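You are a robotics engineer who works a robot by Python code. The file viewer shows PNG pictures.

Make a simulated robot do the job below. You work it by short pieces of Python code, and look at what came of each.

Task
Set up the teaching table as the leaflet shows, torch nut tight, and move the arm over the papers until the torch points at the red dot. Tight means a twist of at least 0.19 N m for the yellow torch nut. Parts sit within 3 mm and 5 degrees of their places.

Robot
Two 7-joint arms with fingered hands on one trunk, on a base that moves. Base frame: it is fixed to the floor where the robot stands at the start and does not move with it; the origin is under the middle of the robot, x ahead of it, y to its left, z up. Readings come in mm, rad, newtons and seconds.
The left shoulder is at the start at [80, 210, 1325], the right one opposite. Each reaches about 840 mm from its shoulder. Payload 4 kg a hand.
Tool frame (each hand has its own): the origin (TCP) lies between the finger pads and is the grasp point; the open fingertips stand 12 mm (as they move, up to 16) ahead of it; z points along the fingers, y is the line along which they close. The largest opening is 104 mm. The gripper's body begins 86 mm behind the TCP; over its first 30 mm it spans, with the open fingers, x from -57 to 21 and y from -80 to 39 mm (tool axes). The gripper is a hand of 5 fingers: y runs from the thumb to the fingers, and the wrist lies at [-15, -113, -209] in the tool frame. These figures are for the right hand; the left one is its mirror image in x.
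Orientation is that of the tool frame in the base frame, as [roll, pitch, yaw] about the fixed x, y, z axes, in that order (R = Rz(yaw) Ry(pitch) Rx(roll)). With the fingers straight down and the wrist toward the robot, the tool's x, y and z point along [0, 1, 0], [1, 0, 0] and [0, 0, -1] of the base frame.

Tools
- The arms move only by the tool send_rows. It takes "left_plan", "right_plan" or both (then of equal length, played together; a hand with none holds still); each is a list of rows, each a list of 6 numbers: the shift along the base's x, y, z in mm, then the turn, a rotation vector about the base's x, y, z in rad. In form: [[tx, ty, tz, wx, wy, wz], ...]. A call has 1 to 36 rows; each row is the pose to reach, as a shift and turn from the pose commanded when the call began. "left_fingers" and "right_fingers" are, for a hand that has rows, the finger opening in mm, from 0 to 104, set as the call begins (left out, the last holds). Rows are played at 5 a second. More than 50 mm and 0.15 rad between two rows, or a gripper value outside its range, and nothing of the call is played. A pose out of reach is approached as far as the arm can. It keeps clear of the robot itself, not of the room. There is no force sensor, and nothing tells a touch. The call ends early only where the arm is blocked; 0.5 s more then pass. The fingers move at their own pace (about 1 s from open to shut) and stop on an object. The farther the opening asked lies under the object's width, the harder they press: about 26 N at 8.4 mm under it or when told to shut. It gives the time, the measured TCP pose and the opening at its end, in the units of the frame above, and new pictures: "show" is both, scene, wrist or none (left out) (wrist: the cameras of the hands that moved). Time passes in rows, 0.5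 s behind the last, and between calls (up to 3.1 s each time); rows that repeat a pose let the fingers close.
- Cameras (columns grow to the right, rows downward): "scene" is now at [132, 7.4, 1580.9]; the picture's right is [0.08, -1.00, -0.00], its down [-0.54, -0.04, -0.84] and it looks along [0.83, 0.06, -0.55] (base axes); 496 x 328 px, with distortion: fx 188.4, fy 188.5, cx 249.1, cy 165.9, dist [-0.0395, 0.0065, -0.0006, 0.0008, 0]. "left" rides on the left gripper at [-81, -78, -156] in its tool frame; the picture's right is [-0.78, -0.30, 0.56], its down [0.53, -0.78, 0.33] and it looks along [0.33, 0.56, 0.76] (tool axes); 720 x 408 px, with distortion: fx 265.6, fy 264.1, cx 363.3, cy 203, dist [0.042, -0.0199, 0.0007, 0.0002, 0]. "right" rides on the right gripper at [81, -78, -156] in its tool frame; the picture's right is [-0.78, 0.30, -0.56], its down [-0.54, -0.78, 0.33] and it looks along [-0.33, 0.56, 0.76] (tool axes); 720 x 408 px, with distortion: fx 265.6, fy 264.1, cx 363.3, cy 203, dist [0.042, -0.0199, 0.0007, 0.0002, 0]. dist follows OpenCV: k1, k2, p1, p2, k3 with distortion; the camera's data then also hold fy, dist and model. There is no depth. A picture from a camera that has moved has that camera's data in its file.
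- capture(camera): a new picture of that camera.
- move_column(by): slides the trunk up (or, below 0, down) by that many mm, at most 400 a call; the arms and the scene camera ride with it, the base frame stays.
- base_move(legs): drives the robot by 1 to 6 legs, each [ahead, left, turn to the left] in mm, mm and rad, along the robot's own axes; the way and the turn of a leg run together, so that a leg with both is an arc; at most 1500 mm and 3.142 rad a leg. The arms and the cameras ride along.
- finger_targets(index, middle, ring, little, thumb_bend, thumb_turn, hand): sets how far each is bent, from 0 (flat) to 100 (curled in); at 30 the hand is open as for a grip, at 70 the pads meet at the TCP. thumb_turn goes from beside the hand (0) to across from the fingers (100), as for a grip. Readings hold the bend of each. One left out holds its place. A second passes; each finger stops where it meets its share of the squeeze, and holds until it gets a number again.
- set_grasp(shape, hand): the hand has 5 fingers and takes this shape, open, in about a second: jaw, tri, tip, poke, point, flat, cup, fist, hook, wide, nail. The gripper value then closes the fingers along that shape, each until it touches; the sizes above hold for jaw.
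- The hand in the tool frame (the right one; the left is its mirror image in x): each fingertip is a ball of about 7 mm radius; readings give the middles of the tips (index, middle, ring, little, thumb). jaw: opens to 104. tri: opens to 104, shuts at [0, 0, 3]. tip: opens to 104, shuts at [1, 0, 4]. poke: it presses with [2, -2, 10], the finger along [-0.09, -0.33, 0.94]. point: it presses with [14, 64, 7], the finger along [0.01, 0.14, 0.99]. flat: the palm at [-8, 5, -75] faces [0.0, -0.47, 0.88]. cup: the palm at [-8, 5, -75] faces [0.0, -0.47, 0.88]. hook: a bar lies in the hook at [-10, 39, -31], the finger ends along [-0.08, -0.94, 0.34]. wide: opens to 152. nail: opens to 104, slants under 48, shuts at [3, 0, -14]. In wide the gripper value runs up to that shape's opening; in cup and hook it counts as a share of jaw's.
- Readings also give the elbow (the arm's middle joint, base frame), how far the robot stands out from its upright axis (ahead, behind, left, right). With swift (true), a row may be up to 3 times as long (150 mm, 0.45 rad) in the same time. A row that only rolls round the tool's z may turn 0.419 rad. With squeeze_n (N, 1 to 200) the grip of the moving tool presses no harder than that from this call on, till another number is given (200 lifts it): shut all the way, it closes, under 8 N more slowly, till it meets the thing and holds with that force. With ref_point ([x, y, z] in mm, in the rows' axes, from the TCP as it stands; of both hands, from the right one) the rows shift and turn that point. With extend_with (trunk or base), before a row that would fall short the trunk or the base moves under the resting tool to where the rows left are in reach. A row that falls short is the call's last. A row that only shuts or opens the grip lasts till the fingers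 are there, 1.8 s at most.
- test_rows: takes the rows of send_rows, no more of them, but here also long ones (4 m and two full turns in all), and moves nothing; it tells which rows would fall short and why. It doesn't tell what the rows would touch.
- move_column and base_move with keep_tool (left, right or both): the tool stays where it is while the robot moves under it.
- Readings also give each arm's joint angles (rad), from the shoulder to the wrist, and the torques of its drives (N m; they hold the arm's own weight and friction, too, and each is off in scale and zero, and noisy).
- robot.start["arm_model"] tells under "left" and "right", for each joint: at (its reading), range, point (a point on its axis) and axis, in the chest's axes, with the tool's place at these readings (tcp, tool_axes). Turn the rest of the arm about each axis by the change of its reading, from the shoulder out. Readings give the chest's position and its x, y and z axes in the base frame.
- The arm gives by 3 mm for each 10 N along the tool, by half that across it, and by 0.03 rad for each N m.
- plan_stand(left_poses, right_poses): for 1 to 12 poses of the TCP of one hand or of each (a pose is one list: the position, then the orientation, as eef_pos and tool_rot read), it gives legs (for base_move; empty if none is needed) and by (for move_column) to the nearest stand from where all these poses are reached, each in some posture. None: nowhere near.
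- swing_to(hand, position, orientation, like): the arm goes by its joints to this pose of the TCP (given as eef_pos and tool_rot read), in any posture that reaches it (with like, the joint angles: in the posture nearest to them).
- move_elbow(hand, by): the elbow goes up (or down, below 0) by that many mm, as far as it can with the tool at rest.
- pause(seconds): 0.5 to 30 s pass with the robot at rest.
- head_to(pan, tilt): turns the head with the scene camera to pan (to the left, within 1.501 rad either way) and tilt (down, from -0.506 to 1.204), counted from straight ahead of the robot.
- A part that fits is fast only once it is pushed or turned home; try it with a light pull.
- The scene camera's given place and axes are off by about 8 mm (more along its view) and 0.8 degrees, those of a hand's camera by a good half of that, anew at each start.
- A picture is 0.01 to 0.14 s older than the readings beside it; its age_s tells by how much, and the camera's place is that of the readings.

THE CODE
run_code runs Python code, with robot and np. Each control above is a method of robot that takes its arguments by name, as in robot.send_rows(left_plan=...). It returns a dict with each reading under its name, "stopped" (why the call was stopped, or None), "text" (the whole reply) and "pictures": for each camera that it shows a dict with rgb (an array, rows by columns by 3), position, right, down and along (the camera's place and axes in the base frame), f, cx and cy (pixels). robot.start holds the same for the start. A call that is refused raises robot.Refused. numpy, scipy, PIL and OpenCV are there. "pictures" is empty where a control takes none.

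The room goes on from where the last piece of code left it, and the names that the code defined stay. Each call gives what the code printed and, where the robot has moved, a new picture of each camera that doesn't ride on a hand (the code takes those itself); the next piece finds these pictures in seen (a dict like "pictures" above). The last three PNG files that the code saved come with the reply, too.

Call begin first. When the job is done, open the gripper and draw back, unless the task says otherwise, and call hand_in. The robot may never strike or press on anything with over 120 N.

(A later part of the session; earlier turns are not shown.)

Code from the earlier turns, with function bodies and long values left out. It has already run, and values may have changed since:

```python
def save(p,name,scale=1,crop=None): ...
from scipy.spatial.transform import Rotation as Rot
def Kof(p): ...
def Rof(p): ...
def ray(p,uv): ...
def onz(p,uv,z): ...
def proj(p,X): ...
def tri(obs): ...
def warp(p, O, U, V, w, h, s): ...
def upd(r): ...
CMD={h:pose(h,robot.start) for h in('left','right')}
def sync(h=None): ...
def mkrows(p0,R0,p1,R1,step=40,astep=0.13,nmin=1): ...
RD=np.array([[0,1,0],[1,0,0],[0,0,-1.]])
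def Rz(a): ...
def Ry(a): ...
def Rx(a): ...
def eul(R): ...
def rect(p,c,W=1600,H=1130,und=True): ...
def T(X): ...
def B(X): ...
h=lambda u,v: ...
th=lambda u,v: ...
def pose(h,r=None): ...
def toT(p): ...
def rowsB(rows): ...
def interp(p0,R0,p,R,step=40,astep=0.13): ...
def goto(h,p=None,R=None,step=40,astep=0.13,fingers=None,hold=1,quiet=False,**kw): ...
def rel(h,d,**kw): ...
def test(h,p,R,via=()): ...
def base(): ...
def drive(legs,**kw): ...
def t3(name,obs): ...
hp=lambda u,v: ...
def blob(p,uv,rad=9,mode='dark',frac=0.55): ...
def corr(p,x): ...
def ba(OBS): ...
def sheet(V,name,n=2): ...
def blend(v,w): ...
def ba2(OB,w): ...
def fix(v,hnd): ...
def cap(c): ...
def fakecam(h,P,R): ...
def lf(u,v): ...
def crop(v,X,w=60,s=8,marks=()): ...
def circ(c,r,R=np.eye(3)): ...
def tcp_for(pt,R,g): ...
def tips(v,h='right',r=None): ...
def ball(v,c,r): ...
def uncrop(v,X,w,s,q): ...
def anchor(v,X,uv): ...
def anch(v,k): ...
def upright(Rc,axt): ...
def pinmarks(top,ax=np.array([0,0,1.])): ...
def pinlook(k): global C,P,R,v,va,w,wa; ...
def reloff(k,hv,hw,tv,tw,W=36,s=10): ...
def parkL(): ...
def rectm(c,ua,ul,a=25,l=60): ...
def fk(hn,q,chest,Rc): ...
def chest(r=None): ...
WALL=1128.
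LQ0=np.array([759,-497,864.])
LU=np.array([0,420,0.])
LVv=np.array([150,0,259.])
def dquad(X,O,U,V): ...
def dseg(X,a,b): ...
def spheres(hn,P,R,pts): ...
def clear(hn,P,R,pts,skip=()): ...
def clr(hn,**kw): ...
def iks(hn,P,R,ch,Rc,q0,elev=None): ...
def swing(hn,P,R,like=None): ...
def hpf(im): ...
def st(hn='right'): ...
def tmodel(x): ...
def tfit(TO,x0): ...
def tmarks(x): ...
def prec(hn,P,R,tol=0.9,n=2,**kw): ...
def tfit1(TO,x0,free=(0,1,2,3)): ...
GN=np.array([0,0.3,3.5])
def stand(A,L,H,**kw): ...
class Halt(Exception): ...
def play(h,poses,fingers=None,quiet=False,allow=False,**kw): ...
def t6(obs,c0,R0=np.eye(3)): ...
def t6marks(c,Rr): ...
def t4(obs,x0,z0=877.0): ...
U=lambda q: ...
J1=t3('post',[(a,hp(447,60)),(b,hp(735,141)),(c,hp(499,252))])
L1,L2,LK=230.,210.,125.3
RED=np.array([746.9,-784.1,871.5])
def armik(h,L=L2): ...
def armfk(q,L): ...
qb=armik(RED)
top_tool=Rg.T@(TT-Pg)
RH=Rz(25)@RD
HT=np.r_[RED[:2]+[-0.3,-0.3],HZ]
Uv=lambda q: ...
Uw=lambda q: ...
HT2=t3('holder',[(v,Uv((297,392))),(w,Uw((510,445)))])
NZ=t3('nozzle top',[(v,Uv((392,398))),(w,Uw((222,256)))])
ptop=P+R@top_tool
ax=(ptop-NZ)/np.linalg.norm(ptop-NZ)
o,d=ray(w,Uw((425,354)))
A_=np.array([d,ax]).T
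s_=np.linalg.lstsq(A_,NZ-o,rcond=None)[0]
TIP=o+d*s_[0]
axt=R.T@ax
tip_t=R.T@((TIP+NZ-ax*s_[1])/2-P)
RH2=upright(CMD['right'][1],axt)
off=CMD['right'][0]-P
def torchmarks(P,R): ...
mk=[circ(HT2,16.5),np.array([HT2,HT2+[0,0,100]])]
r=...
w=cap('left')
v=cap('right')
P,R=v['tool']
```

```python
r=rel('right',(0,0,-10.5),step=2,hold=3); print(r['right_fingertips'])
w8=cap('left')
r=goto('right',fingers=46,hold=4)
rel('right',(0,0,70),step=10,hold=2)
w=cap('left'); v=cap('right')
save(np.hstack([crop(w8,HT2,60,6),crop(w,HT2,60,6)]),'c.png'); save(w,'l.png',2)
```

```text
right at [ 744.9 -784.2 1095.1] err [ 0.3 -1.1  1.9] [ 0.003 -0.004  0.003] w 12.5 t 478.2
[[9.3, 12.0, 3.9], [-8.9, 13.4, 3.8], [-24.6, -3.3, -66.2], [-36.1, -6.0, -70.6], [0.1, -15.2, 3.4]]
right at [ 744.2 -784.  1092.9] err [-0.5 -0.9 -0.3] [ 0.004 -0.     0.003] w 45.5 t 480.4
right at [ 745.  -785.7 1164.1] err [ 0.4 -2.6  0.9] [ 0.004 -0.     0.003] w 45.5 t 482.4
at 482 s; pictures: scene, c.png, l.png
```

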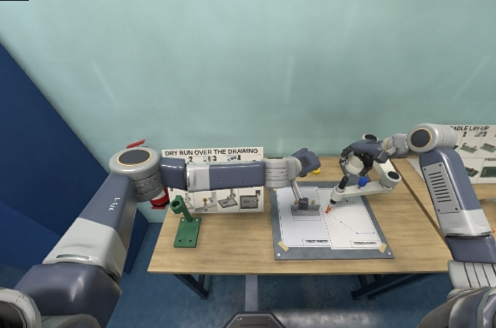

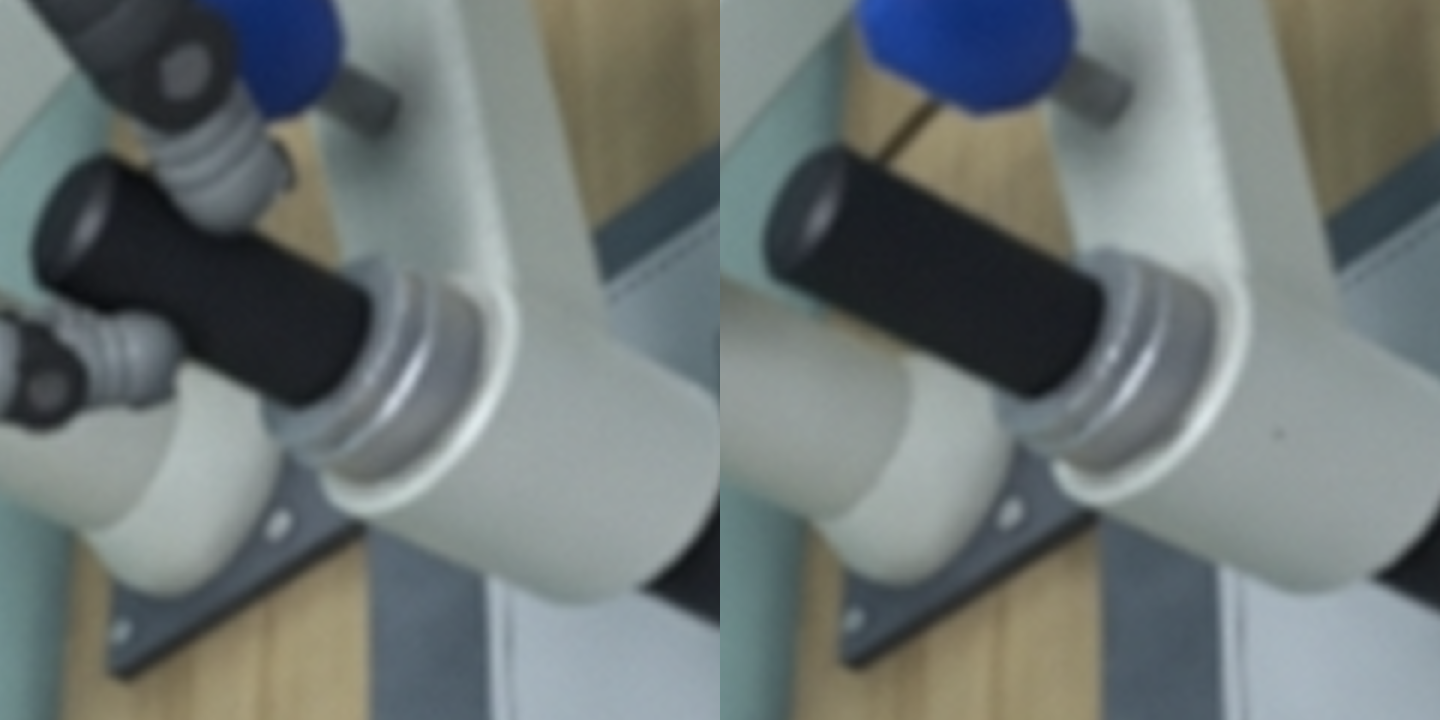

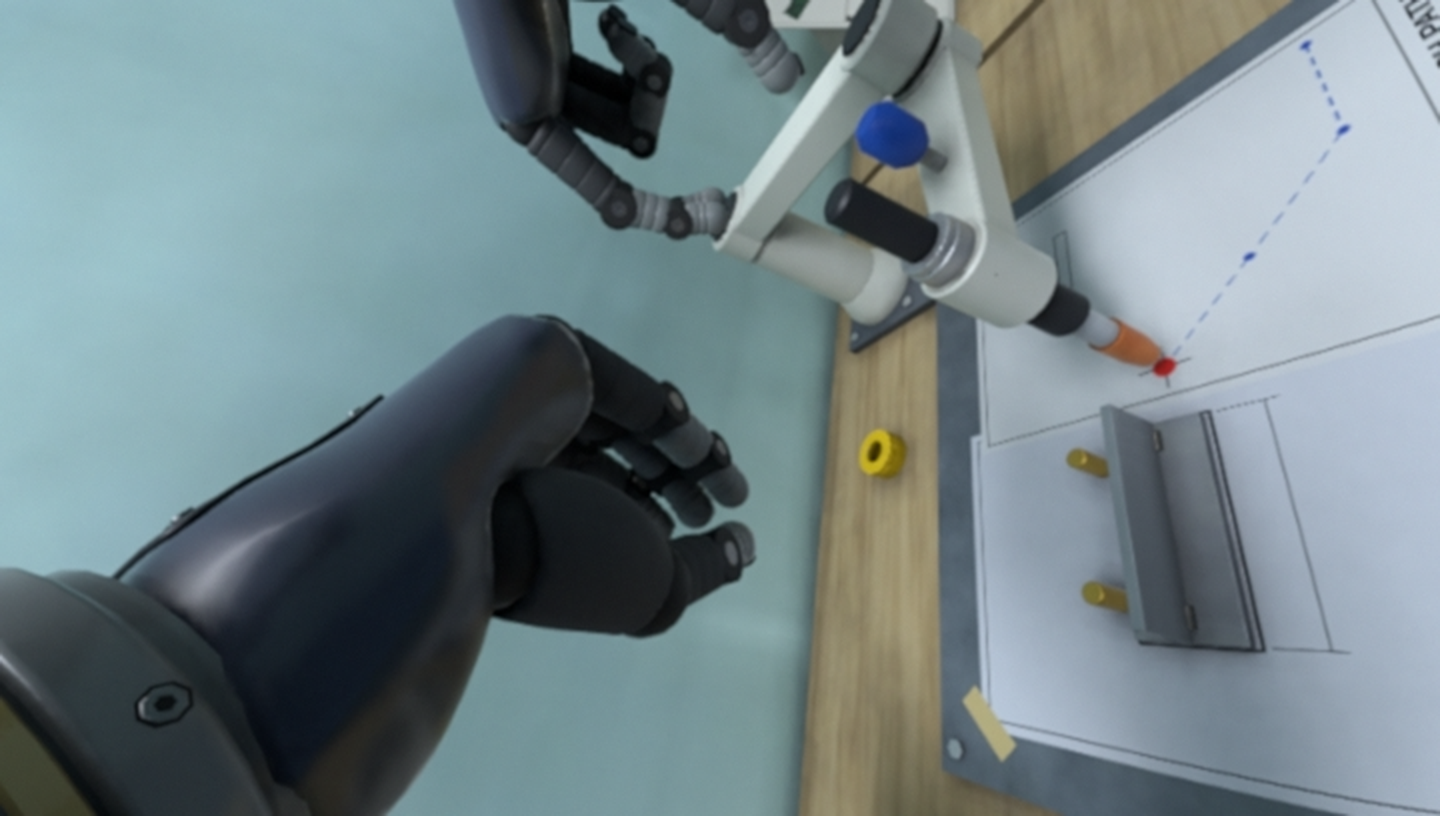

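```python
goto('left',(620,-330,1320),Rz(-30)@RD,quiet=True); goto('left',(520,20,1390),RD)
def clear(hn,P,R,pts,skip=()):
    sp=spheres(hn,P,R,pts); X=np.array([s[0] for s in sp]); rr=np.array([s[1] for s in sp])
    e=armfk(qb,0); k=armfk(qb,LK)
    D={'leaflet':dquad(X,LQ0,LU,LVv),'wall':WALL-X[:,0],'table':np.where(X[:,0]>430,X[:,2]-872,999),'stand':dseg(X,(695,-175,870),(695,-175,1040))-30,
       'torch':dseg(X,np.r_[RED[:2],900],np.r_[RED[:2],1103])-11,'knob':dseg(X,np.r_[k,1040],np.r_[k,1076])-15,
       'tarm':np.minimum.reduce([dseg(X,np.r_[J1[:2],870],np.r_[J1[:2],1060])-33,dseg(X,np.r_[J1[:2],1062],np.r_[e,1062])-30,dseg(X,np.r_[e,1018],np.r_[RED[:2],1018])-26])}
    return {k:(round(float((d-rr).min())),sp[int((d-rr).argmin())][2]) for k,d in D.items() if k not in skip}
NUT=np.array([999.1,-793.3,882.5]); q0=np.array([0.6,1.3,-1.2,1.2,1.0,-1.2,0.8])
for ba_,bl,cz,yaw in[(440,-430,1420,-20),(440,-430,1420,10),(440,-370,1420,-30),(440,-370,1380,0)]:
    print(ba_,bl,cz,yaw)
    for el in(1170,1250,1330):
        ch=np.array([ba_+3,bl,cz]); q,e=iks('right',np.r_[NUT[:2],875],Rz(yaw)@RD,ch,np.eye(3),q0,el); p,Rr,pts=fk('right',q,ch,np.eye(3)); c=clear('right',p,Rr,pts,skip=('table','stand','wall'))
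        print('  ',round(e,1),q.round(2),pts[3].round(),c)
```

```text
left at [ 521.2   20.  1393.2] err [1.2 0.  3.2] [0.007 0.002 0.005] w 4.6 t 488.4
440 -430 1420 -20
   0.0 [ 0.96  0.6  -1.27  0.95  0.25 -0.65  0.6 ] [ 600. -786. 1170.] {'leaflet': (183, 'cam'), 'torch': (-37, 'fore'), 'knob': (38, 'fore'), 'tarm': (29, 'fore')}
   0.0 [ 0.94  0.94 -1.93  0.95  0.43 -0.53  1.18] [ 650. -850. 1250.] {'leaflet': (183, 'cam'), 'torch': (8, 'fore'), 'knob': (41, 'fore'), 'tarm': (58, 'fore')}
   0.0 [ 0.72  1.21 -2.49  0.95  0.46 -0.38  1.87] [ 727. -837. 1329.] {'leaflet': (183, 'cam'), 'torch': (47, 'fore'), 'knob': (74, 'fore'), 'tarm': (72, 'wrist')}
440 -430 1420 10
   0.0 [ 0.93  0.62 -1.04  0.82  0.93 -0.64 -0.6 ] [ 605. -783. 1170.] {'leaflet': (207, 'cam'), 'torch': (-27, 'fore'), 'knob': (9, 'fore'), 'tarm': (28, 'fore')}
   0.0 [ 0.98  0.95 -1.87  0.82  1.49 -0.33 -0.35] [ 641. -856. 1250.] {'leaflet': (207, 'cam'), 'torch': (24, 'fore'), 'knob': (20, 'fore'), 'tarm': (54, 'fore')}
   0.2 [ 0.82  1.17 -2.42  0.82  2.84 -0.1  -1.07] [ 704. -855. 1319.] {'leaflet': (206, 'cam'), 'torch': (53, 'fore'), 'knob': (47, 'fore'), 'tarm': (66, 'wrist')}
440 -370 1420 -30
   0.0 [ 0.92  0.62 -1.09  0.85  0.19 -0.65  0.63] [ 607. -722. 1170.] {'leaflet': (185, 'cam'), 'torch': (-7, 'fore'), 'knob': (73, 'fore'), 'tarm': (40, 'fore')}
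   0.0 [ 0.96  0.94 -1.88  0.85  0.48 -0.54  1.19] [ 646. -793. 1250.] {'leaflet': (185, 'cam'), 'torch': (7, 'fore'), 'knob': (66, 'fore'), 'tarm': (63, 'fore')}
   0.0 [ 0.74  1.21 -2.52  0.85  0.64 -0.36  1.83] [ 722. -782. 1329.] {'leaflet': (185, 'cam'), 'torch': (51, 'fore'), 'knob': (94, 'fore'), 'tarm': (80, 'wrist')}
440 -370 1380 0
   0.0 [ 1.1   0.81 -1.39  0.9   1.01 -0.6  -0.25] [ 599. -780. 1170.] {'leaflet': (195, 'cam'), 'torch': (-36, 'fore'), 'knob': (18, 'fore'), 'tarm': (27, 'fore')}
   0.0 [ 1.06  1.09 -1.98  0.9   1.43 -0.33 -0.03] [ 635. -825. 1250.] {'leaflet': (195, 'cam'), 'torch': (8, 'fore'), 'knob': (29, 'fore'), 'tarm': (53, 'fore')}
   0.2 [ 0.87  1.32 -2.53  0.9   2.84 -0.06 -0.84] [ 701. -812. 1322.] {'leaflet': (195, 'cam'), 'torch': (41, 'fore'), 'knob': (55, 'fore'), 'tarm': (65, 'wrist')}
at 488 s; pictures: scene
```

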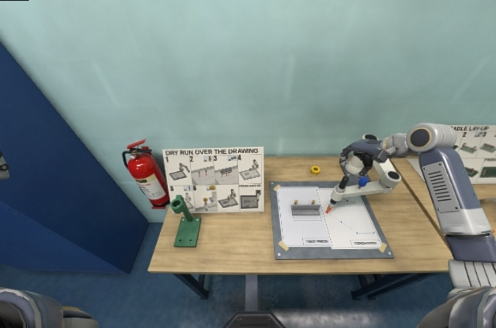

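```python
for ba_,bl,cz,yaw in[(450,-780,1350,-70),(450,-780,1350,-50),(450,-740,1330,-60),(450,-780,1300,-60)]:
    print(ba_,bl,cz,yaw)
    for el in(1120,1200,1280):
        ch=np.array([ba_+3,bl,cz]); q,e=iks('left',np.r_[NUT[:2],875],Rz(yaw)@RD,ch,np.eye(3),q0,el); p,Rr,pts=fk('left',q,ch,np.eye(3)); c=clear('left',p,Rr,pts,skip=('table','stand'))
        print('  ',round(e,1),q.round(2),pts[3].round(),c)
```

```text
450 -780 1350 -70
   0.0 [ 0.14  0.74 -0.9   0.85  1.08 -0.94 -0.93] [ 718. -528. 1120.] {'leaflet': (65, 'fore'), 'wall': (54, 'hand'), 'torch': (115, 'cam'), 'knob': (139, 'cam'), 'tarm': (100, 'cam')}
   0.0 [ 0.25  1.04 -1.68  0.85  1.73 -0.64 -0.85] [ 776. -487. 1200.] {'leaflet': (43, 'fore'), 'wall': (54, 'hand'), 'torch': (115, 'cam'), 'knob': (139, 'cam'), 'tarm': (100, 'cam')}
   0.0 [ 0.13  1.29 -2.25  0.85  2.61 -0.41 -1.16] [ 816. -515. 1279.] {'leaflet': (68, 'fore'), 'wall': (54, 'hand'), 'torch': (115, 'cam'), 'knob': (139, 'cam'), 'tarm': (100, 'cam')}
450 -780 1350 -50
   0.0 [ 0.26  0.72 -1.17  1.02  0.85 -0.77 -0.29] [ 711. -503. 1120.] {'leaflet': (69, 'fore'), 'wall': (45, 'hand'), 'torch': (101, 'cam'), 'knob': (109, 'cam'), 'tarm': (85, 'cam')}
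   0.0 [ 0.3   1.03 -1.77  1.02  1.19 -0.5  -0.02] [ 771. -474. 1200.] {'leaflet': (52, 'fore'), 'wall': (45, 'hand'), 'torch': (101, 'cam'), 'knob': (109, 'cam'), 'tarm': (85, 'cam')}
   0.0 [ 0.17  1.29 -2.23  1.02  1.56 -0.22  0.14] [ 814. -504. 1280.] {'leaflet': (73, 'fore'), 'wall': (45, 'hand'), 'torch': (101, 'cam'), 'knob': (109, 'cam'), 'tarm': (85, 'cam')}
450 -740 1330 -60
   0.0 [ 0.14  0.82 -1.17  0.94  1.03 -0.8  -0.46] [ 739. -482. 1120.] {'leaflet': (43, 'fore'), 'wall': (49, 'hand'), 'torch': (105, 'cam'), 'knob': (122, 'cam'), 'tarm': (91, 'cam')}
   0.0 [ 0.18  1.11 -1.77  0.94  1.49 -0.53 -0.32] [ 792. -463. 1200.] {'leaflet': (33, 'fore'), 'wall': (49, 'hand'), 'torch': (105, 'cam'), 'knob': (122, 'cam'), 'tarm': (91, 'cam')}
   0.0 [ 0.05  1.35 -2.27  0.94  2.23 -0.26 -0.53] [ 824. -500. 1279.] {'leaflet': (64, 'fore'), 'wall': (49, 'hand'), 'torch': (105, 'cam'), 'knob': (122, 'cam'), 'tarm': (91, 'cam')}
450 -780 1300 -60
   0.0 [ 0.34  0.93 -1.41  1.09  1.18 -0.8  -0.41] [ 749. -472. 1120.] {'leaflet': (35, 'fore'), 'wall': (49, 'hand'), 'torch': (105, 'cam'), 'knob': (122, 'cam'), 'tarm': (91, 'cam')}
   0.0 [ 0.32  1.21 -1.86  1.09  1.57 -0.53 -0.32] [ 792. -463. 1200.] {'leaflet': (33, 'fore'), 'wall': (49, 'hand'), 'torch': (105, 'cam'), 'knob': (122, 'cam'), 'tarm': (91, 'cam')}
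   0.0 [ 0.18  1.45 -2.29  1.09  2.26 -0.27 -0.57] [ 821. -502. 1279.] {'leaflet': (65, 'fore'), 'wall': (49, 'hand'), 'torch': (105, 'cam'), 'knob': (122, 'cam'), 'tarm': (91, 'cam')}
at 488 s; pictures: none, as the robot has not moved
```

```python
goto('right',(720,-800,1280),Rz(15)@RD,quiet=True); goto('right',(600,-820,1370),RD); st()
stand(300,-790,0); stand(445,-790,0)
r=upd(robot.move_column(by=-35)); sync(); st(); st('left'); print(CMD['left'][0])
r=upd(robot.set_grasp(shape='tri',hand='left'))
RNL=Rz(-55)@RD
print(test('left',tcp_for(NUT-[0,0,10],RNL,GN),RNL,via=[((900,-650,1260),Rz(-35)@RD),((990,-770,1100),RNL)]))
```

```text
right at [ 600.4 -825.1 1369.3] err [ 0.4 -5.1 -0.7] [ 0.003 -0.004  0.003] w 45.5 t 491.9
  elbow [ 297. -958. 1375.] [ 1.48  1.53 -0.78  1.86  1.53 -1.73  0.34] trunk 1400.5 {'leaflet': (485, 'hand'), 'wall': (458, 'hand'), 'table': (527, 'hand'), 'stand': (636, 'upper'), 'torch': (299, 'hand'), 'knob': (327, 'hand'), 'tarm': (353, 'hand')}
base (array([ 303.7, -785.7]), np.float64(0.23), 1400.4)
base (array([ 439. , -791.5]), np.float64(0.57), 1400.7)
  elbow [  538. -1299.  1341.] [ 1.47  1.54 -0.78  1.86  1.52 -1.73  0.35] trunk 1365.5 {'leaflet': (615, 'upper'), 'wall': (217, 'hand'), 'table': (400, 'elbow'), 'stand': (808, 'upper'), 'torch': (332, 'upper'), 'knob': (318, 'upper'), 'tarm': (303, 'upper')}
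  elbow [ 448. -289. 1342.] [ 1.76  1.54 -0.7   1.72  1.7  -1.78  0.  ] trunk 1365.5 {'leaflet': (277, 'hand'), 'wall': (295, 'hand'), 'table': (401, 'elbow'), 'stand': (306, 'elbow'), 'torch': (328, 'upper'), 'knob': (395, 'upper'), 'tarm': (373, 'upper')}
[ 763.976 -322.553 1358.8  ]
every row is in reach
left
at 499 s; pictures: scene
```

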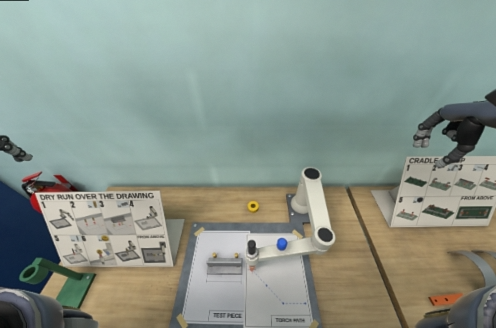

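```python
goto('left',(920,-600,1280),Rz(-30)@RD,fingers=72,squeeze_n=200,quiet=True); st('left')
goto('left',(985,-760,1130),RNL,quiet=True); st('left')
goto('left',(995,-790,1010),RNL,quiet=True,hold=3); st('left')
u1=cap('left')
if clr('left')['leaflet'][0]>35:
    u2=prec('left',tcp_for(NUT+[0,0,30],RNL,GN),RNL,step=15); st('left')
    mk=[circ(NUT,11),circ(NUT,23.3),circ(NUT-[0,0,22],23.3)]
    save(np.hstack([crop(x,NUT,50,7,mk) for x in(u1,u2)]),'c.png')
```

```text
elbow [ 667. -318. 1346.] [ 1.    1.53 -1.07  1.84  1.48 -1.44  0.29] trunk 1368.8 {'leaflet': (221, 'hand'), 'wall': (130, 'hand'), 'table': (406, 'elbow'), 'stand': (241, 'elbow'), 'torch': (312, 'hand'), 'knob': (364, 'hand'), 'tarm': (360, 'hand')}
  elbow [ 757. -415. 1282.] [ 0.53  1.3  -1.36  1.48  1.32 -1.1  -0.08] trunk 1367.7 {'leaflet': (152, 'elbow'), 'wall': (64, 'hand'), 'table': (289, 'hand'), 'stand': (250, 'elbow'), 'torch': (188, 'cam'), 'knob': (228, 'cam'), 'tarm': (178, 'hand')}
  elbow [ 757. -450. 1229.] [ 0.43  1.11 -1.5   1.29  1.18 -0.87 -0.13] trunk 1364.5 {'leaflet': (89, 'fore'), 'wall': (54, 'hand'), 'table': (167, 'hand'), 'stand': (239, 'elbow'), 'torch': (109, 'cam'), 'knob': (135, 'cam'), 'tarm': (117, 'hand')}
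left at [ 996.6 -794.1  916.9] err [-3.2 -0.9  0.6] [-0.    -0.003  0.001] w 72.8 t 507.4
  prec err [ 0.7 -0.3  0. ]
  elbow [ 741. -478. 1192.] [ 0.35  0.96 -1.52  1.05  1.18 -0.69 -0.3 ] trunk 1364.5 {'leaflet': (64, 'fore'), 'wall': (48, 'hand'), 'table': (73, 'hand'), 'stand': (241, 'elbow'), 'torch': (100, 'cam'), 'knob': (113, 'cam'), 'tarm': (95, 'cam')}
at 508 s; pictures: scene, c.png
```

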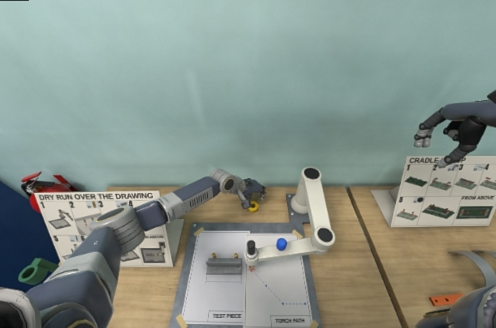

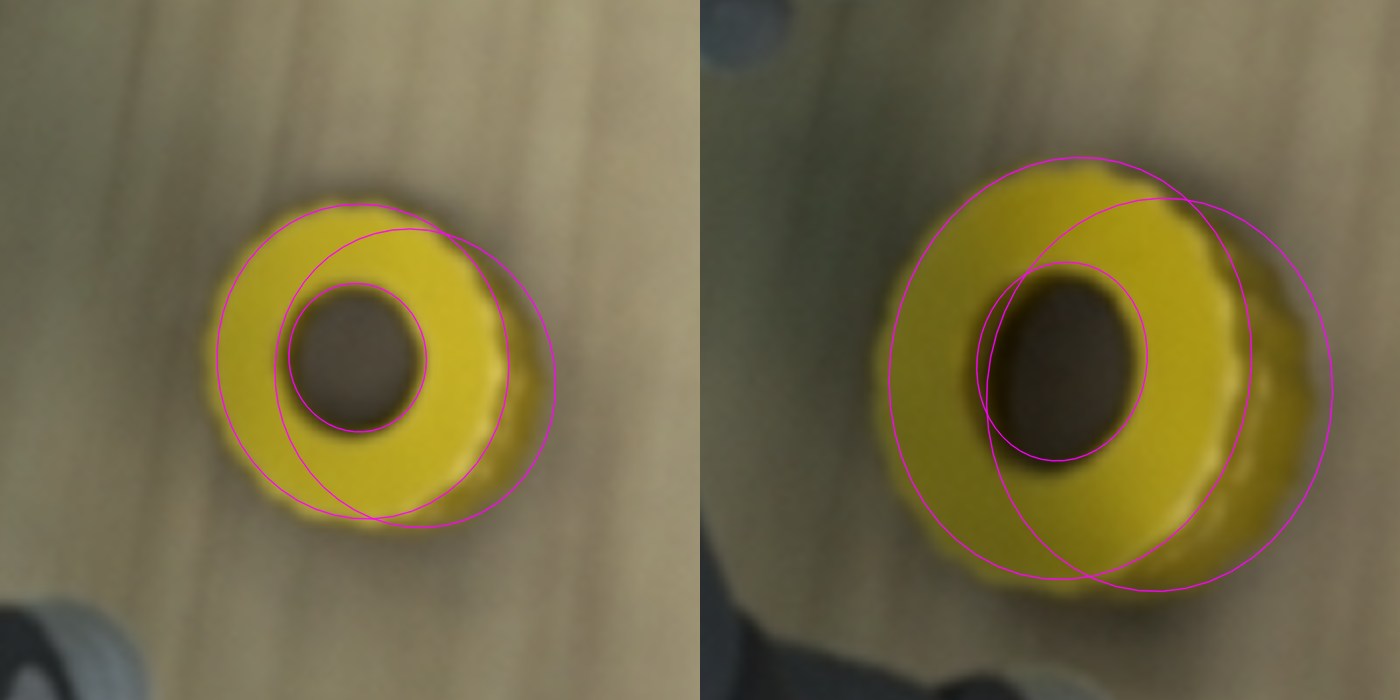

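```python
N1=onz(u1,uncrop(u1,NUT,50,7,(352,360)),882); N2=onz(u2,uncrop(u2,NUT,50,7,(352,370)),882); print(N1,N2)
Nn=(N1+2*N2)/3
GNL=np.array([0,-1.5,3.5])
u3=prec('left',tcp_for(np.r_[Nn[:2],872],RNL,GNL),RNL,step=8,fingers=64); st('left')
r=goto('left',fingers=0,hold=6,squeeze_n=12); print(r['left_fingertips'])
u4=cap('left')
r=rel('left',(0,0,30),step=5,hold=2); print(r['left_fingertips'])
u5=cap('left'); P,R=u5['tool']; nut_t=u4['tool'][1].T@(Nn-u4['tool'][0]); print(nut_t)
def nutmarks(c,Rr=np.eye(3)): return [circ(c,11,Rr),circ(c,23.3,Rr),circ(c-Rr@[0,0,20],23.3,Rr)]
save(np.hstack([crop(u4,u4['tool'][0],60,6,nutmarks(Nn)),crop(u5,P,60,6,nutmarks(P+R@nut_t))]),'c.png')
```

```text
[ 999.796 -792.65   882.   ] [1000.057 -792.006  882.   ]
left at [1001.3 -791.5  876.7] err [-1.4  1.2  0.9] [-0.    -0.003  0.001] w 64.6 t 509.8
  prec err [-0.2 -0.1 -0.2]
  elbow [ 739. -493. 1177.] [ 0.28  0.9  -1.52  0.91  1.25 -0.6  -0.42] trunk 1366.1 {'leaflet': (64, 'fore'), 'wall': (48, 'hand'), 'table': (32, 'hand'), 'stand': (251, 'elbow'), 'torch': (100, 'cam'), 'knob': (113, 'cam'), 'tarm': (85, 'cam')}
left at [1000.6 -793.2  875.8] err [-2.   1.   1.2] [-0.    -0.003  0.001] w 38.9 t 513.3
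[[-9.0, 25.6, 3.6], [9.3, 26.0, 3.1], [25.0, -6.3, -65.2], [37.0, -5.4, -69.7], [0.4, -30.0, 3.6]]
left at [1002.  -791.7  904.3] err [-0.5  2.6 -0.3] [-0.    -0.003  0.001] w 38.9 t 515.0
[[-9.0, 25.6, 3.6], [9.3, 26.0, 3.1], [25.1, -4.7, -65.4], [37.0, -5.4, -69.7], [0.4, -30.0, 3.6]]
[ 0.312 -1.576 -6.936]
at 515 s; pictures: scene, c.png
```

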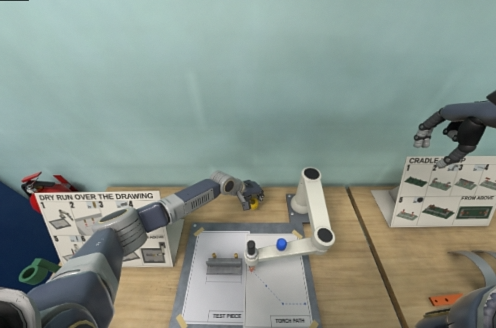

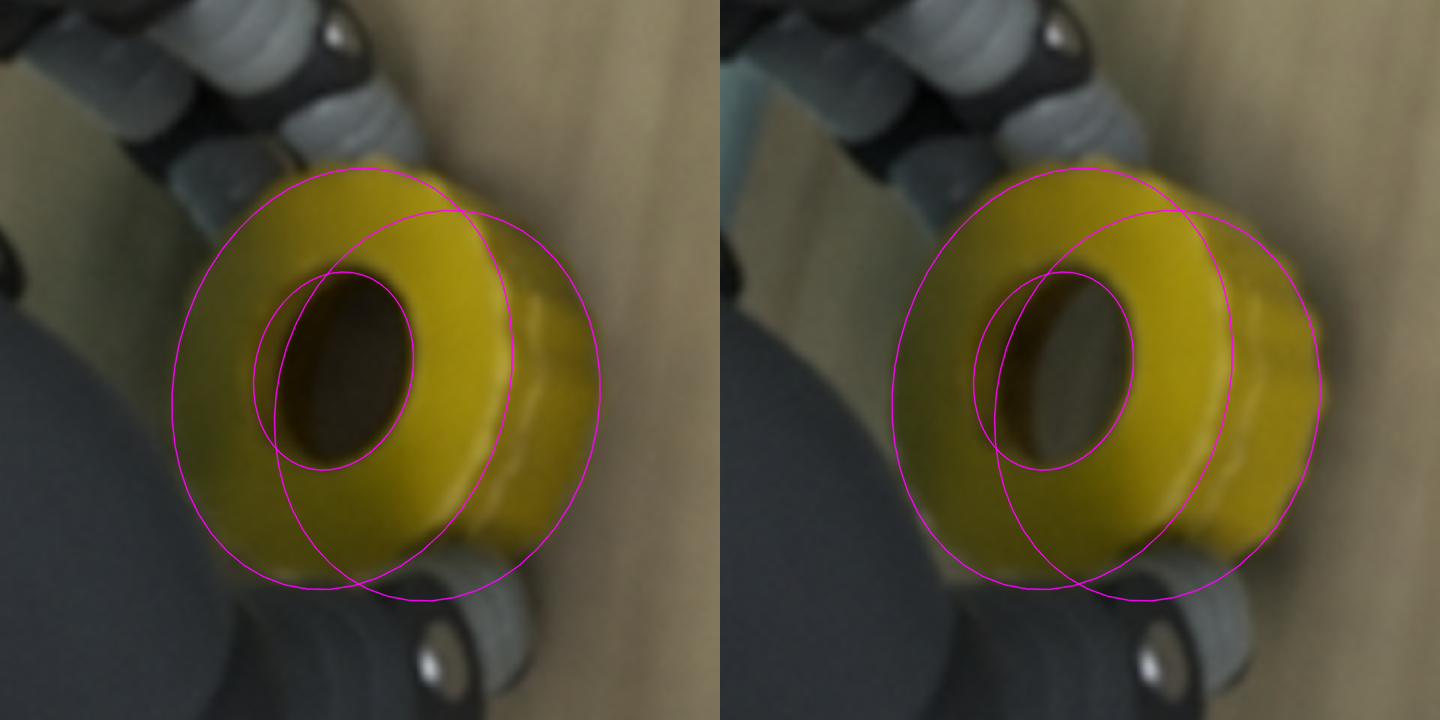

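```python
nut_t=nut_t+[0.2,0.8,0]
goto('left',(990,-770,1100),RNL,step=25,quiet=True,hold=0); goto('left',(970,-740,1220),Rz(-25)@RD,step=25,quiet=True); st('left')
stand(215,-840,0); st('left'); print(CMD['left'][0],CMD['right'][0])
STEM=np.array([746.0,-784.3,1111.])
RS=Rz(20)@RD
print(test('left',tcp_for(STEM+[0,0,-50],Rz(-60)@RD,nut_t),Rz(-60)@RD,via=[(tcp_for(STEM+[0,0,40],RS,nut_t),RS),(tcp_for(STEM+[0,0,-50],Rz(60)@RD,nut_t),Rz(60)@RD)]))
u6=prec('left',tcp_for(STEM+[0,0,40],RS,nut_t),RS,step=20); st('left')
best=[]
for yaw in range(30,90,10):
  for lean in(-15,-25,-35):
    for pit in(-10,-20):
      for A in(640,680,720):
        for z in(1130,1160):
          Rq=Rz(yaw)@Rx(lean)@Ry(pit)@RD; Pq=np.array([A,-970,z]); c=fakecam('right',Pq,Rq); uv=proj(c,[STEM-[0,0,30],STEM+[0,0,50]])
          best.append((np.linalg.norm(uv[0]-[260,110])+max(0,30-uv[1][1])*2,yaw,lean,pit,A,z,uv.round().tolist(),c['position'].round()))
best.sort(key=lambda x:x[0]); [print(b_) for b_ in best[:5]]
```

```text
elbow [ 767. -411. 1339.] [ 0.54  1.51 -1.28  1.69  1.13 -1.35  0.68] trunk 1362.6 {'leaflet': (190, 'elbow'), 'wall': (81, 'hand'), 'table': (373, 'hand'), 'stand': (287, 'elbow'), 'torch': (225, 'hand'), 'knob': (264, 'hand'), 'tarm': (260, 'hand')}
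base (array([ 222.5, -837.4]), np.float64(-0.11), 1361.8)
  elbow [ 546. -458. 1341.] [ 0.54  1.51 -1.28  1.69  1.13 -1.35  0.68] trunk 1361.8 {'leaflet': (311, 'hand'), 'wall': (302, 'hand'), 'table': (373, 'hand'), 'stand': (339, 'elbow'), 'torch': (143, 'hand'), 'knob': (163, 'hand'), 'tarm': (205, 'hand')}
[ 746.873 -791.982 1218.5  ] [  615.509 -1216.647  1336.4  ]
every row is in reach
left 
left at [ 749.1 -784.1 1141.8] err [ 2.2  0.4 -2.3] [-0.     0.001  0.002] w 39.4 t 523.3
  prec err [ 0.8 -0.3  0.5]
  elbow [ 575. -512. 1320.] [ 0.32  1.43 -1.46  1.65  0.78 -1.72  1.57] trunk 1362.4 {'leaflet': (256, 'hand'), 'wall': (312, 'hand'), 'table': (301, 'hand'), 'stand': (357, 'elbow'), 'torch': (77, 'hand'), 'knob': (124, 'hand'), 'tarm': (139, 'hand')}
(np.float64(11.846013724960923), 30, -15, -20, 640, 1160, [[271.0, 106.0], [321.0, 62.0]], array([ 480., -934., 1253.]))
(np.float64(13.51833529144019), 50, -15, -20, 720, 1160, [[269.0, 120.0], [322.0, 75.0]], array([ 558., -991., 1253.]))
(np.float64(13.622235401268137), 40, -15, -20, 680, 1160, [[272.0, 117.0], [324.0, 72.0]], array([ 516., -962., 1253.]))
(np.float64(14.107660175165572), 50, -25, -20, 720, 1160, [[271.0, 101.0], [336.0, 66.0]], array([ 547., -982., 1232.]))
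(np.float64(17.862696341177124), 30, -15, -20, 680, 1160, [[244.0, 101.0], [299.0, 50.0]], array([ 520., -934., 1253.]))
at 524 s; pictures: scene
```

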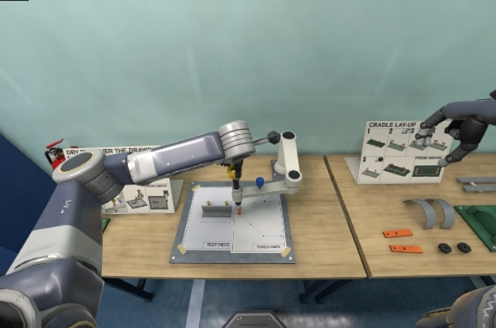

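```python
RO=Rz(55)@Rx(-25)@Ry(-20)@RD; PO=np.array([715,-1000,1150])
t=test('right',PO,RO,via=[((730,-1120,1260),Rz(40)@RD)]); print(t)
if 'short' not in t:
    goto('right',(730,-1120,1260),Rz(40)@RD,fingers=6,quiet=True); goto('right',PO,RO,hold=3); st()
v=cap('right'); w=cap('left'); P,R=w['tool']; nc=P+R@nut_t
mk=nutmarks(nc)+[circ(STEM,10),circ(STEM-[0,0,55],16)]
save(np.hstack([crop(v,STEM,60,6,mk),crop(w,STEM+[0,0,15],72,5,mk)]),'c.png'); save(v,'r.png',2)
```

```text
every row is in reach
right 
right at [ 716.5 -999.8 1149.2] err [ 1.5  0.2 -0.8] [-0.002  0.001  0.   ] w 3.8 t 528.1
  elbow [  349. -1257.  1154.] [ 1.26  0.81 -1.35  2.03  1.09 -0.99 -0.69] trunk 1363.4 {'leaflet': (481, 'hand'), 'wall': (369, 'hand'), 'table': (297, 'fore'), 'stand': (742, 'hand'), 'torch': (166, 'hand'), 'knob': (124, 'hand'), 'tarm': (117, 'hand')}
at 528 s; pictures: scene, c.png, r.png
```

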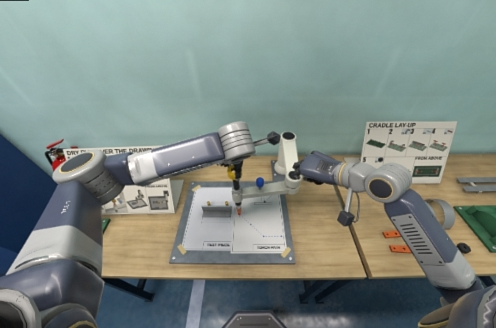

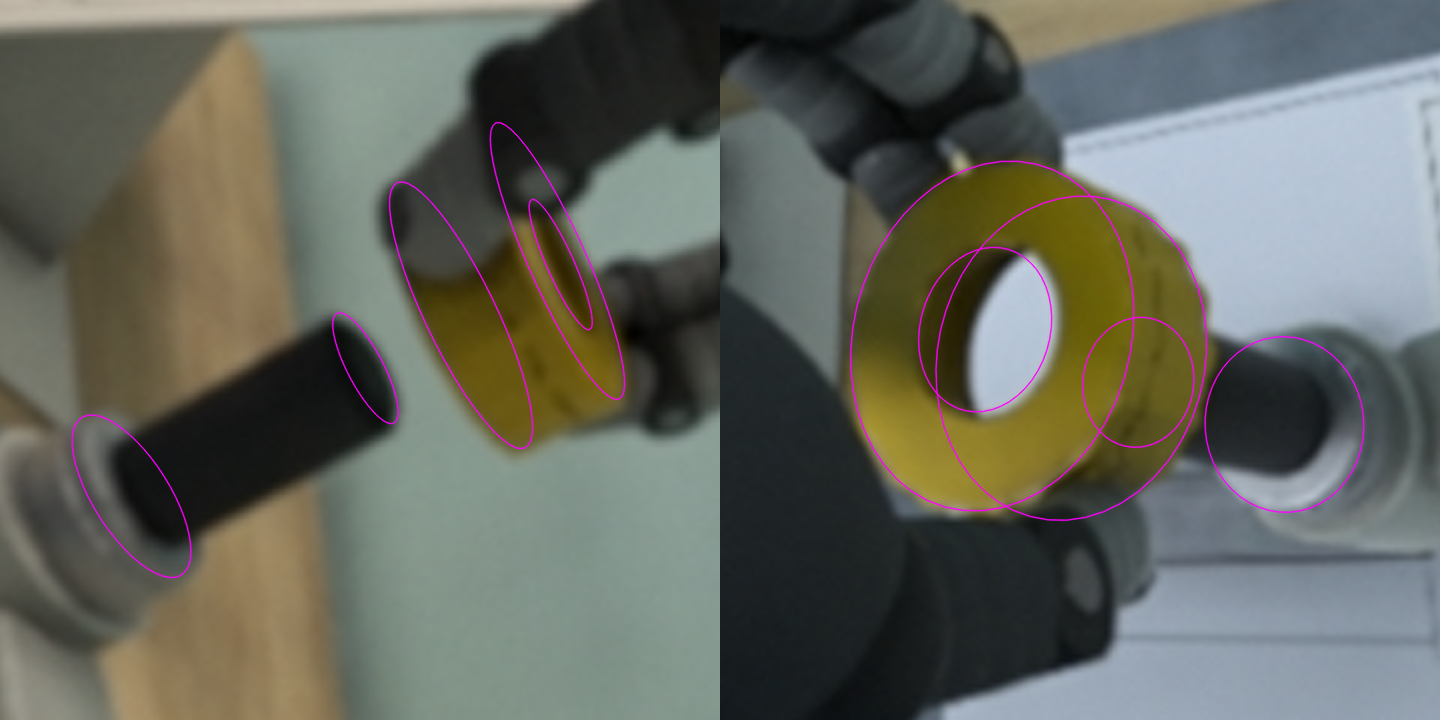

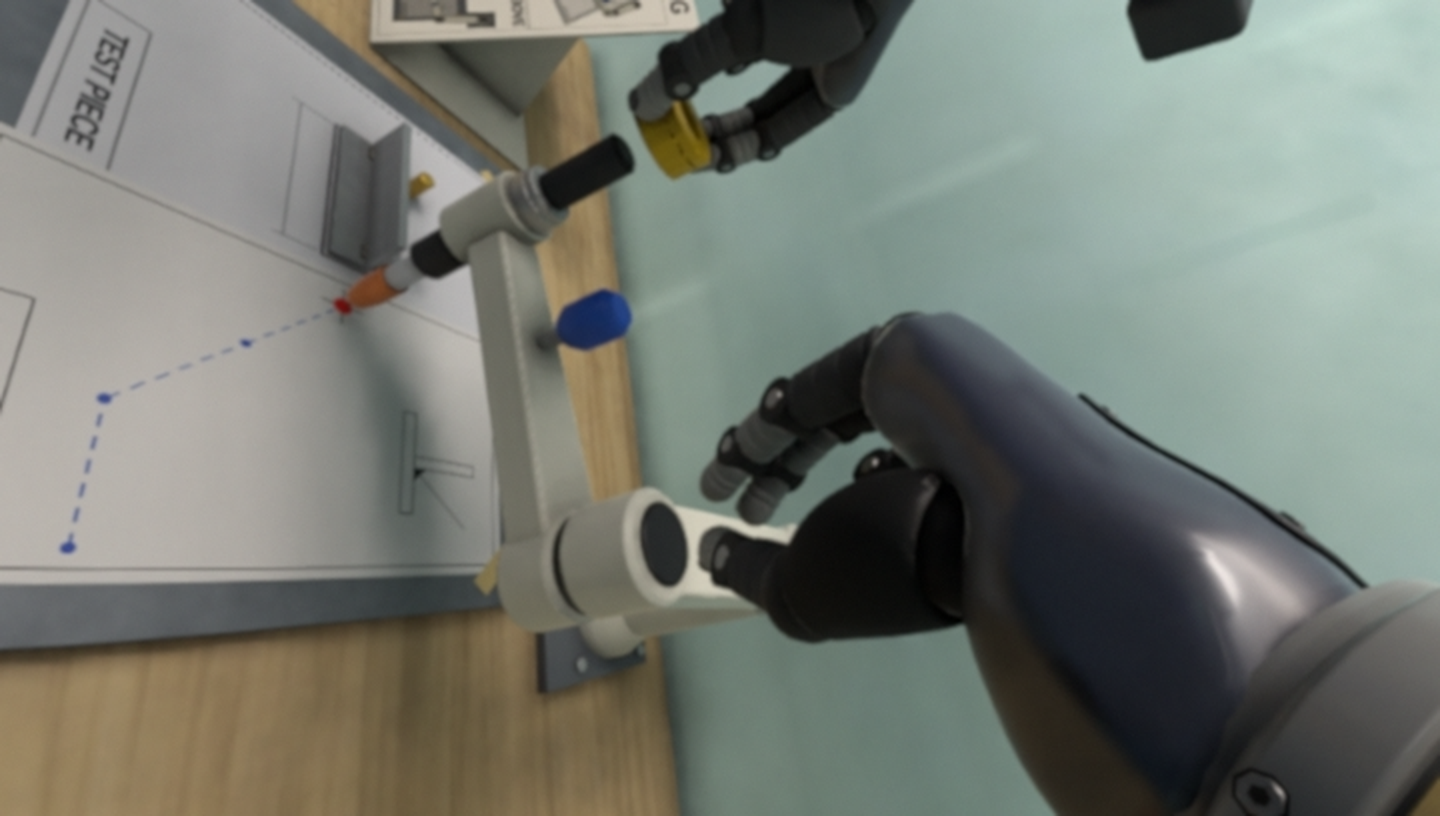

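```python
Uv=lambda q:uncrop(v,STEM,60,6,q); Uw=lambda q:uncrop(w,STEM+[0,0,15],72,5,q)
CO=t3('collar',[(v,Uv((137,492))),(w,Uw((561,413)))])
NC=t3('nut',[(v,Uv((558,272))),(w,Uw((271,333)))]); print(nc)
d=CO-NC; print(d)
r=rel('left',(d[0],d[1],-15),step=4,hold=2)
r=rel('left',(0,0,-14),step=2.5,hold=3); print(r['left_fingertips'])
v=cap('right'); w=cap('left'); P,R=w['tool']; nc=P+R@nut_t
save(np.hstack([crop(v,STEM,60,6),crop(w,STEM,72,5)]),'c.png')
```

```text
collar [ 746.9 -783.9 1056.5] [0.95, 0.95]
nut [ 747.  -785.  1151.1] [0.35, 0.35]
[ 747.528 -783.749 1151.71 ]
[ -0.051   1.086 -94.584]
left at [ 747.1 -783.  1130.1] err [ 1.4  0.7 -0.6] [0.    0.003 0.   ] w 39.5 t 529.4
left at [ 747.  -782.5 1116.2] err [ 1.3  1.2 -0.5] [0.    0.003 0.   ] w 39.5 t 531.3
[[-9.7, 25.0, 4.4], [8.8, 25.4, 3.7], [25.1, -4.7, -65.4], [37.0, -5.4, -69.7], [-0.7, -30.5, 3.1]]
at 531 s; pictures: scene, c.png
```

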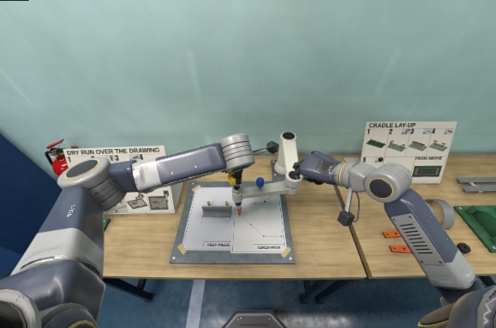

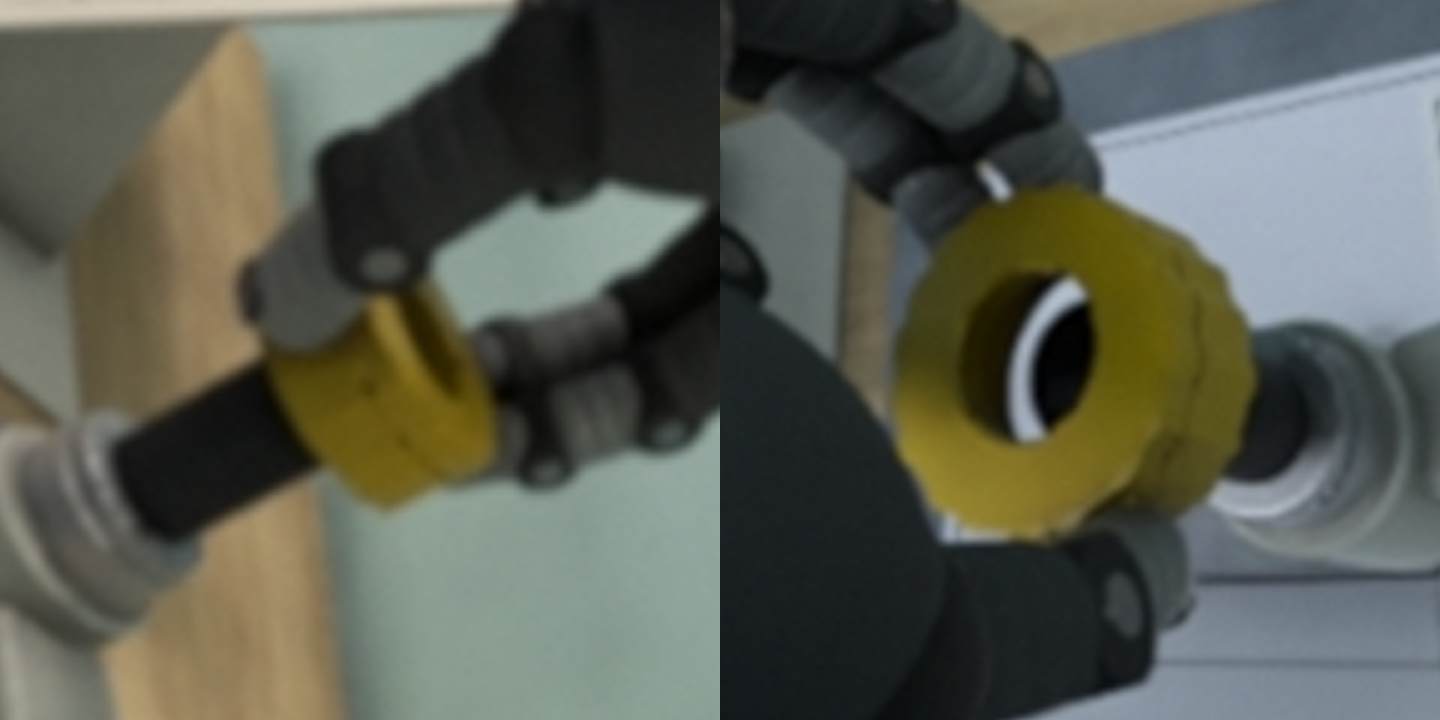

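```python
r=rel('left',(0,0,-14),step=2,hold=2); print(r['left_fingertips'])
w1=cap('left'); v1=cap('right')
if abs(pose('left')[0][2]-CMD['left'][0][2])<2.5:
    r=rel('left',(0,0,-28),step=3,hold=2); print(r['left_fingertips'])
v=cap('right'); w=cap('left'); P,R=w['tool']; print(P+R@nut_t)
save(np.vstack([np.hstack([crop(v1,STEM-[0,0,30],60,6),crop(w1,w1['tool'][0],72,5)]),np.hstack([crop(v,STEM-[0,0,30],60,6),crop(w,P,72,5)])]),'c.png')
```

```text
left at [ 747.4 -783.  1102.1] err [ 1.7  0.7 -0.6] [0.    0.003 0.   ] w 39.4 t 533.2
[[-9.7, 25.0, 4.4], [8.4, 24.7, 2.1], [25.1, -4.7, -65.4], [37.0, -5.4, -69.7], [-0.8, -30.4, 2.7]]
left at [ 747.7 -783.  1073. ] err [ 2.   0.7 -1.7] [0.    0.003 0.   ] w 39.2 t 535.7
[[-9.7, 25.0, 4.4], [9.1, 24.5, 3.9], [25.1, -4.7, -65.4], [37.0, -5.4, -69.7], [-0.8, -30.4, 2.7]]
[ 746.622 -783.107 1080.255]
at 536 s; pictures: scene, c.png
```

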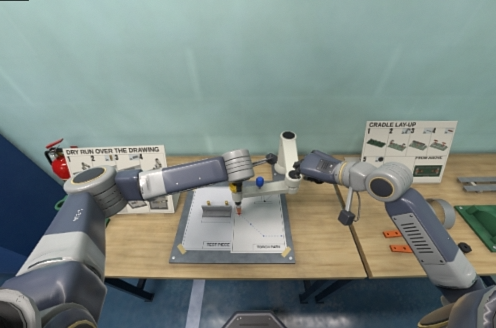

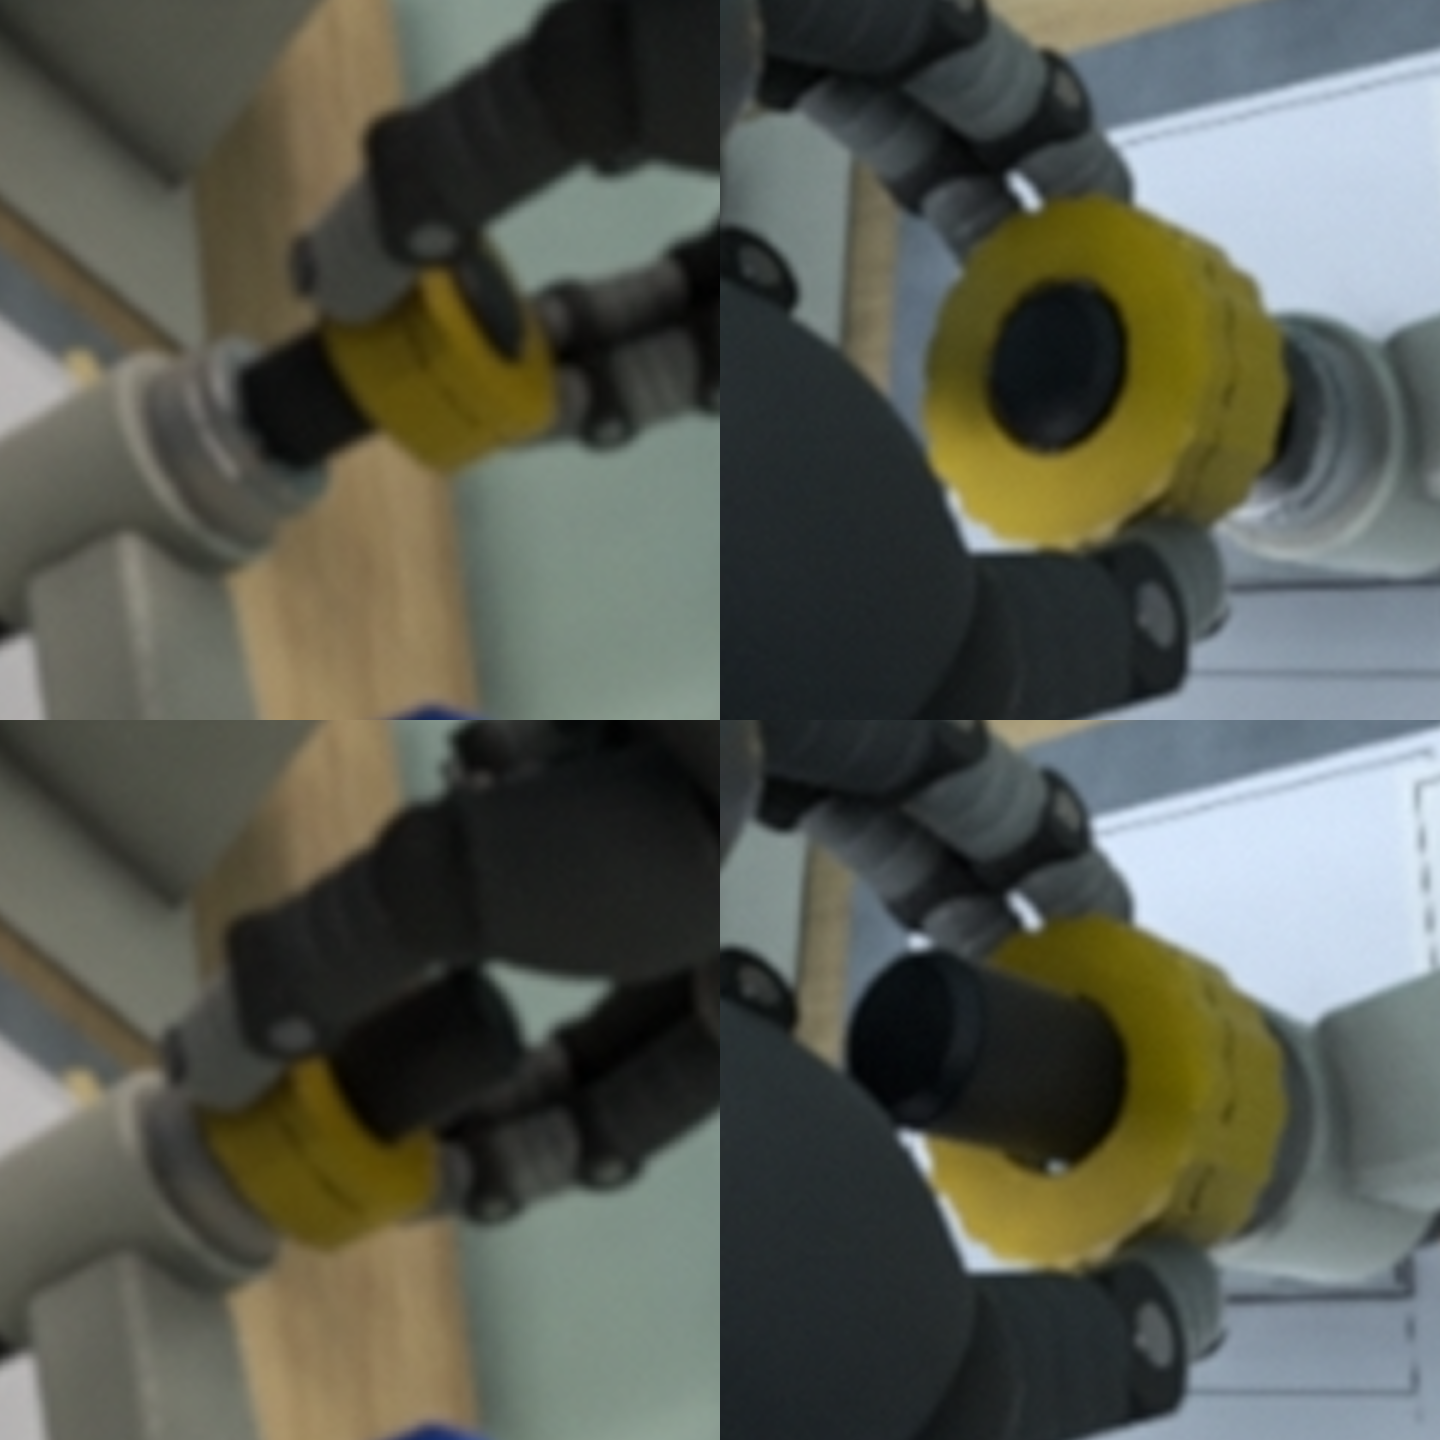

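```python
for i in range(7):
    r=rel('left',(0,0,-2.5),step=1.3,hold=2,quiet=True); w=cap('left'); P,R=w['tool']
    e=P[2]-CMD['left'][0][2]; print(round(CMD['left'][0][2],1),P.round(1),round(e,1),r['left_joint torques'],r['left_fingertips'][4])
    if e>1.2: break
v=cap('right')
save(np.hstack([crop(v,STEM-[0,0,45],45,8),crop(w,P,72,5)]),'c.png')
```

```text
1072.2 [ 747.2 -783.9 1071.1] -1.1 [0.14, 12.43, 4.4, 2.04, -0.94, 0.08, 0.06] [0.4, -30.2, 2.3]
1069.7 [ 746.8 -784.8 1068.4] -1.2 [0.49, 12.13, 4.29, 1.73, -0.96, 0.15, 0.03] [0.4, -30.2, 2.3]
1067.2 [ 748.3 -782.5 1066.7] -0.5 [0.29, 12.46, 4.42, 1.64, -0.91, 0.05, 0.07] [0.4, -30.2, 2.3]
1064.7 [ 746.7 -783.1 1063.5] -1.2 [0.35, 12.15, 3.65, 1.93, -0.53, -0.32, 0.02] [0.4, -30.2, 2.3]
1062.2 [ 747.  -783.5 1063.1] 0.9 [0.49, 10.5, 2.75, 1.05, -0.16, -0.2, -0.05] [0.4, -30.2, 2.3]
1059.7 [ 747.3 -783.5 1062.6] 2.9 [0.59, 9.06, 1.58, 0.9, 0.08, -0.06, -0.02] [0.4, -30.2, 2.3]
at 541 s; pictures: scene, c.png
```

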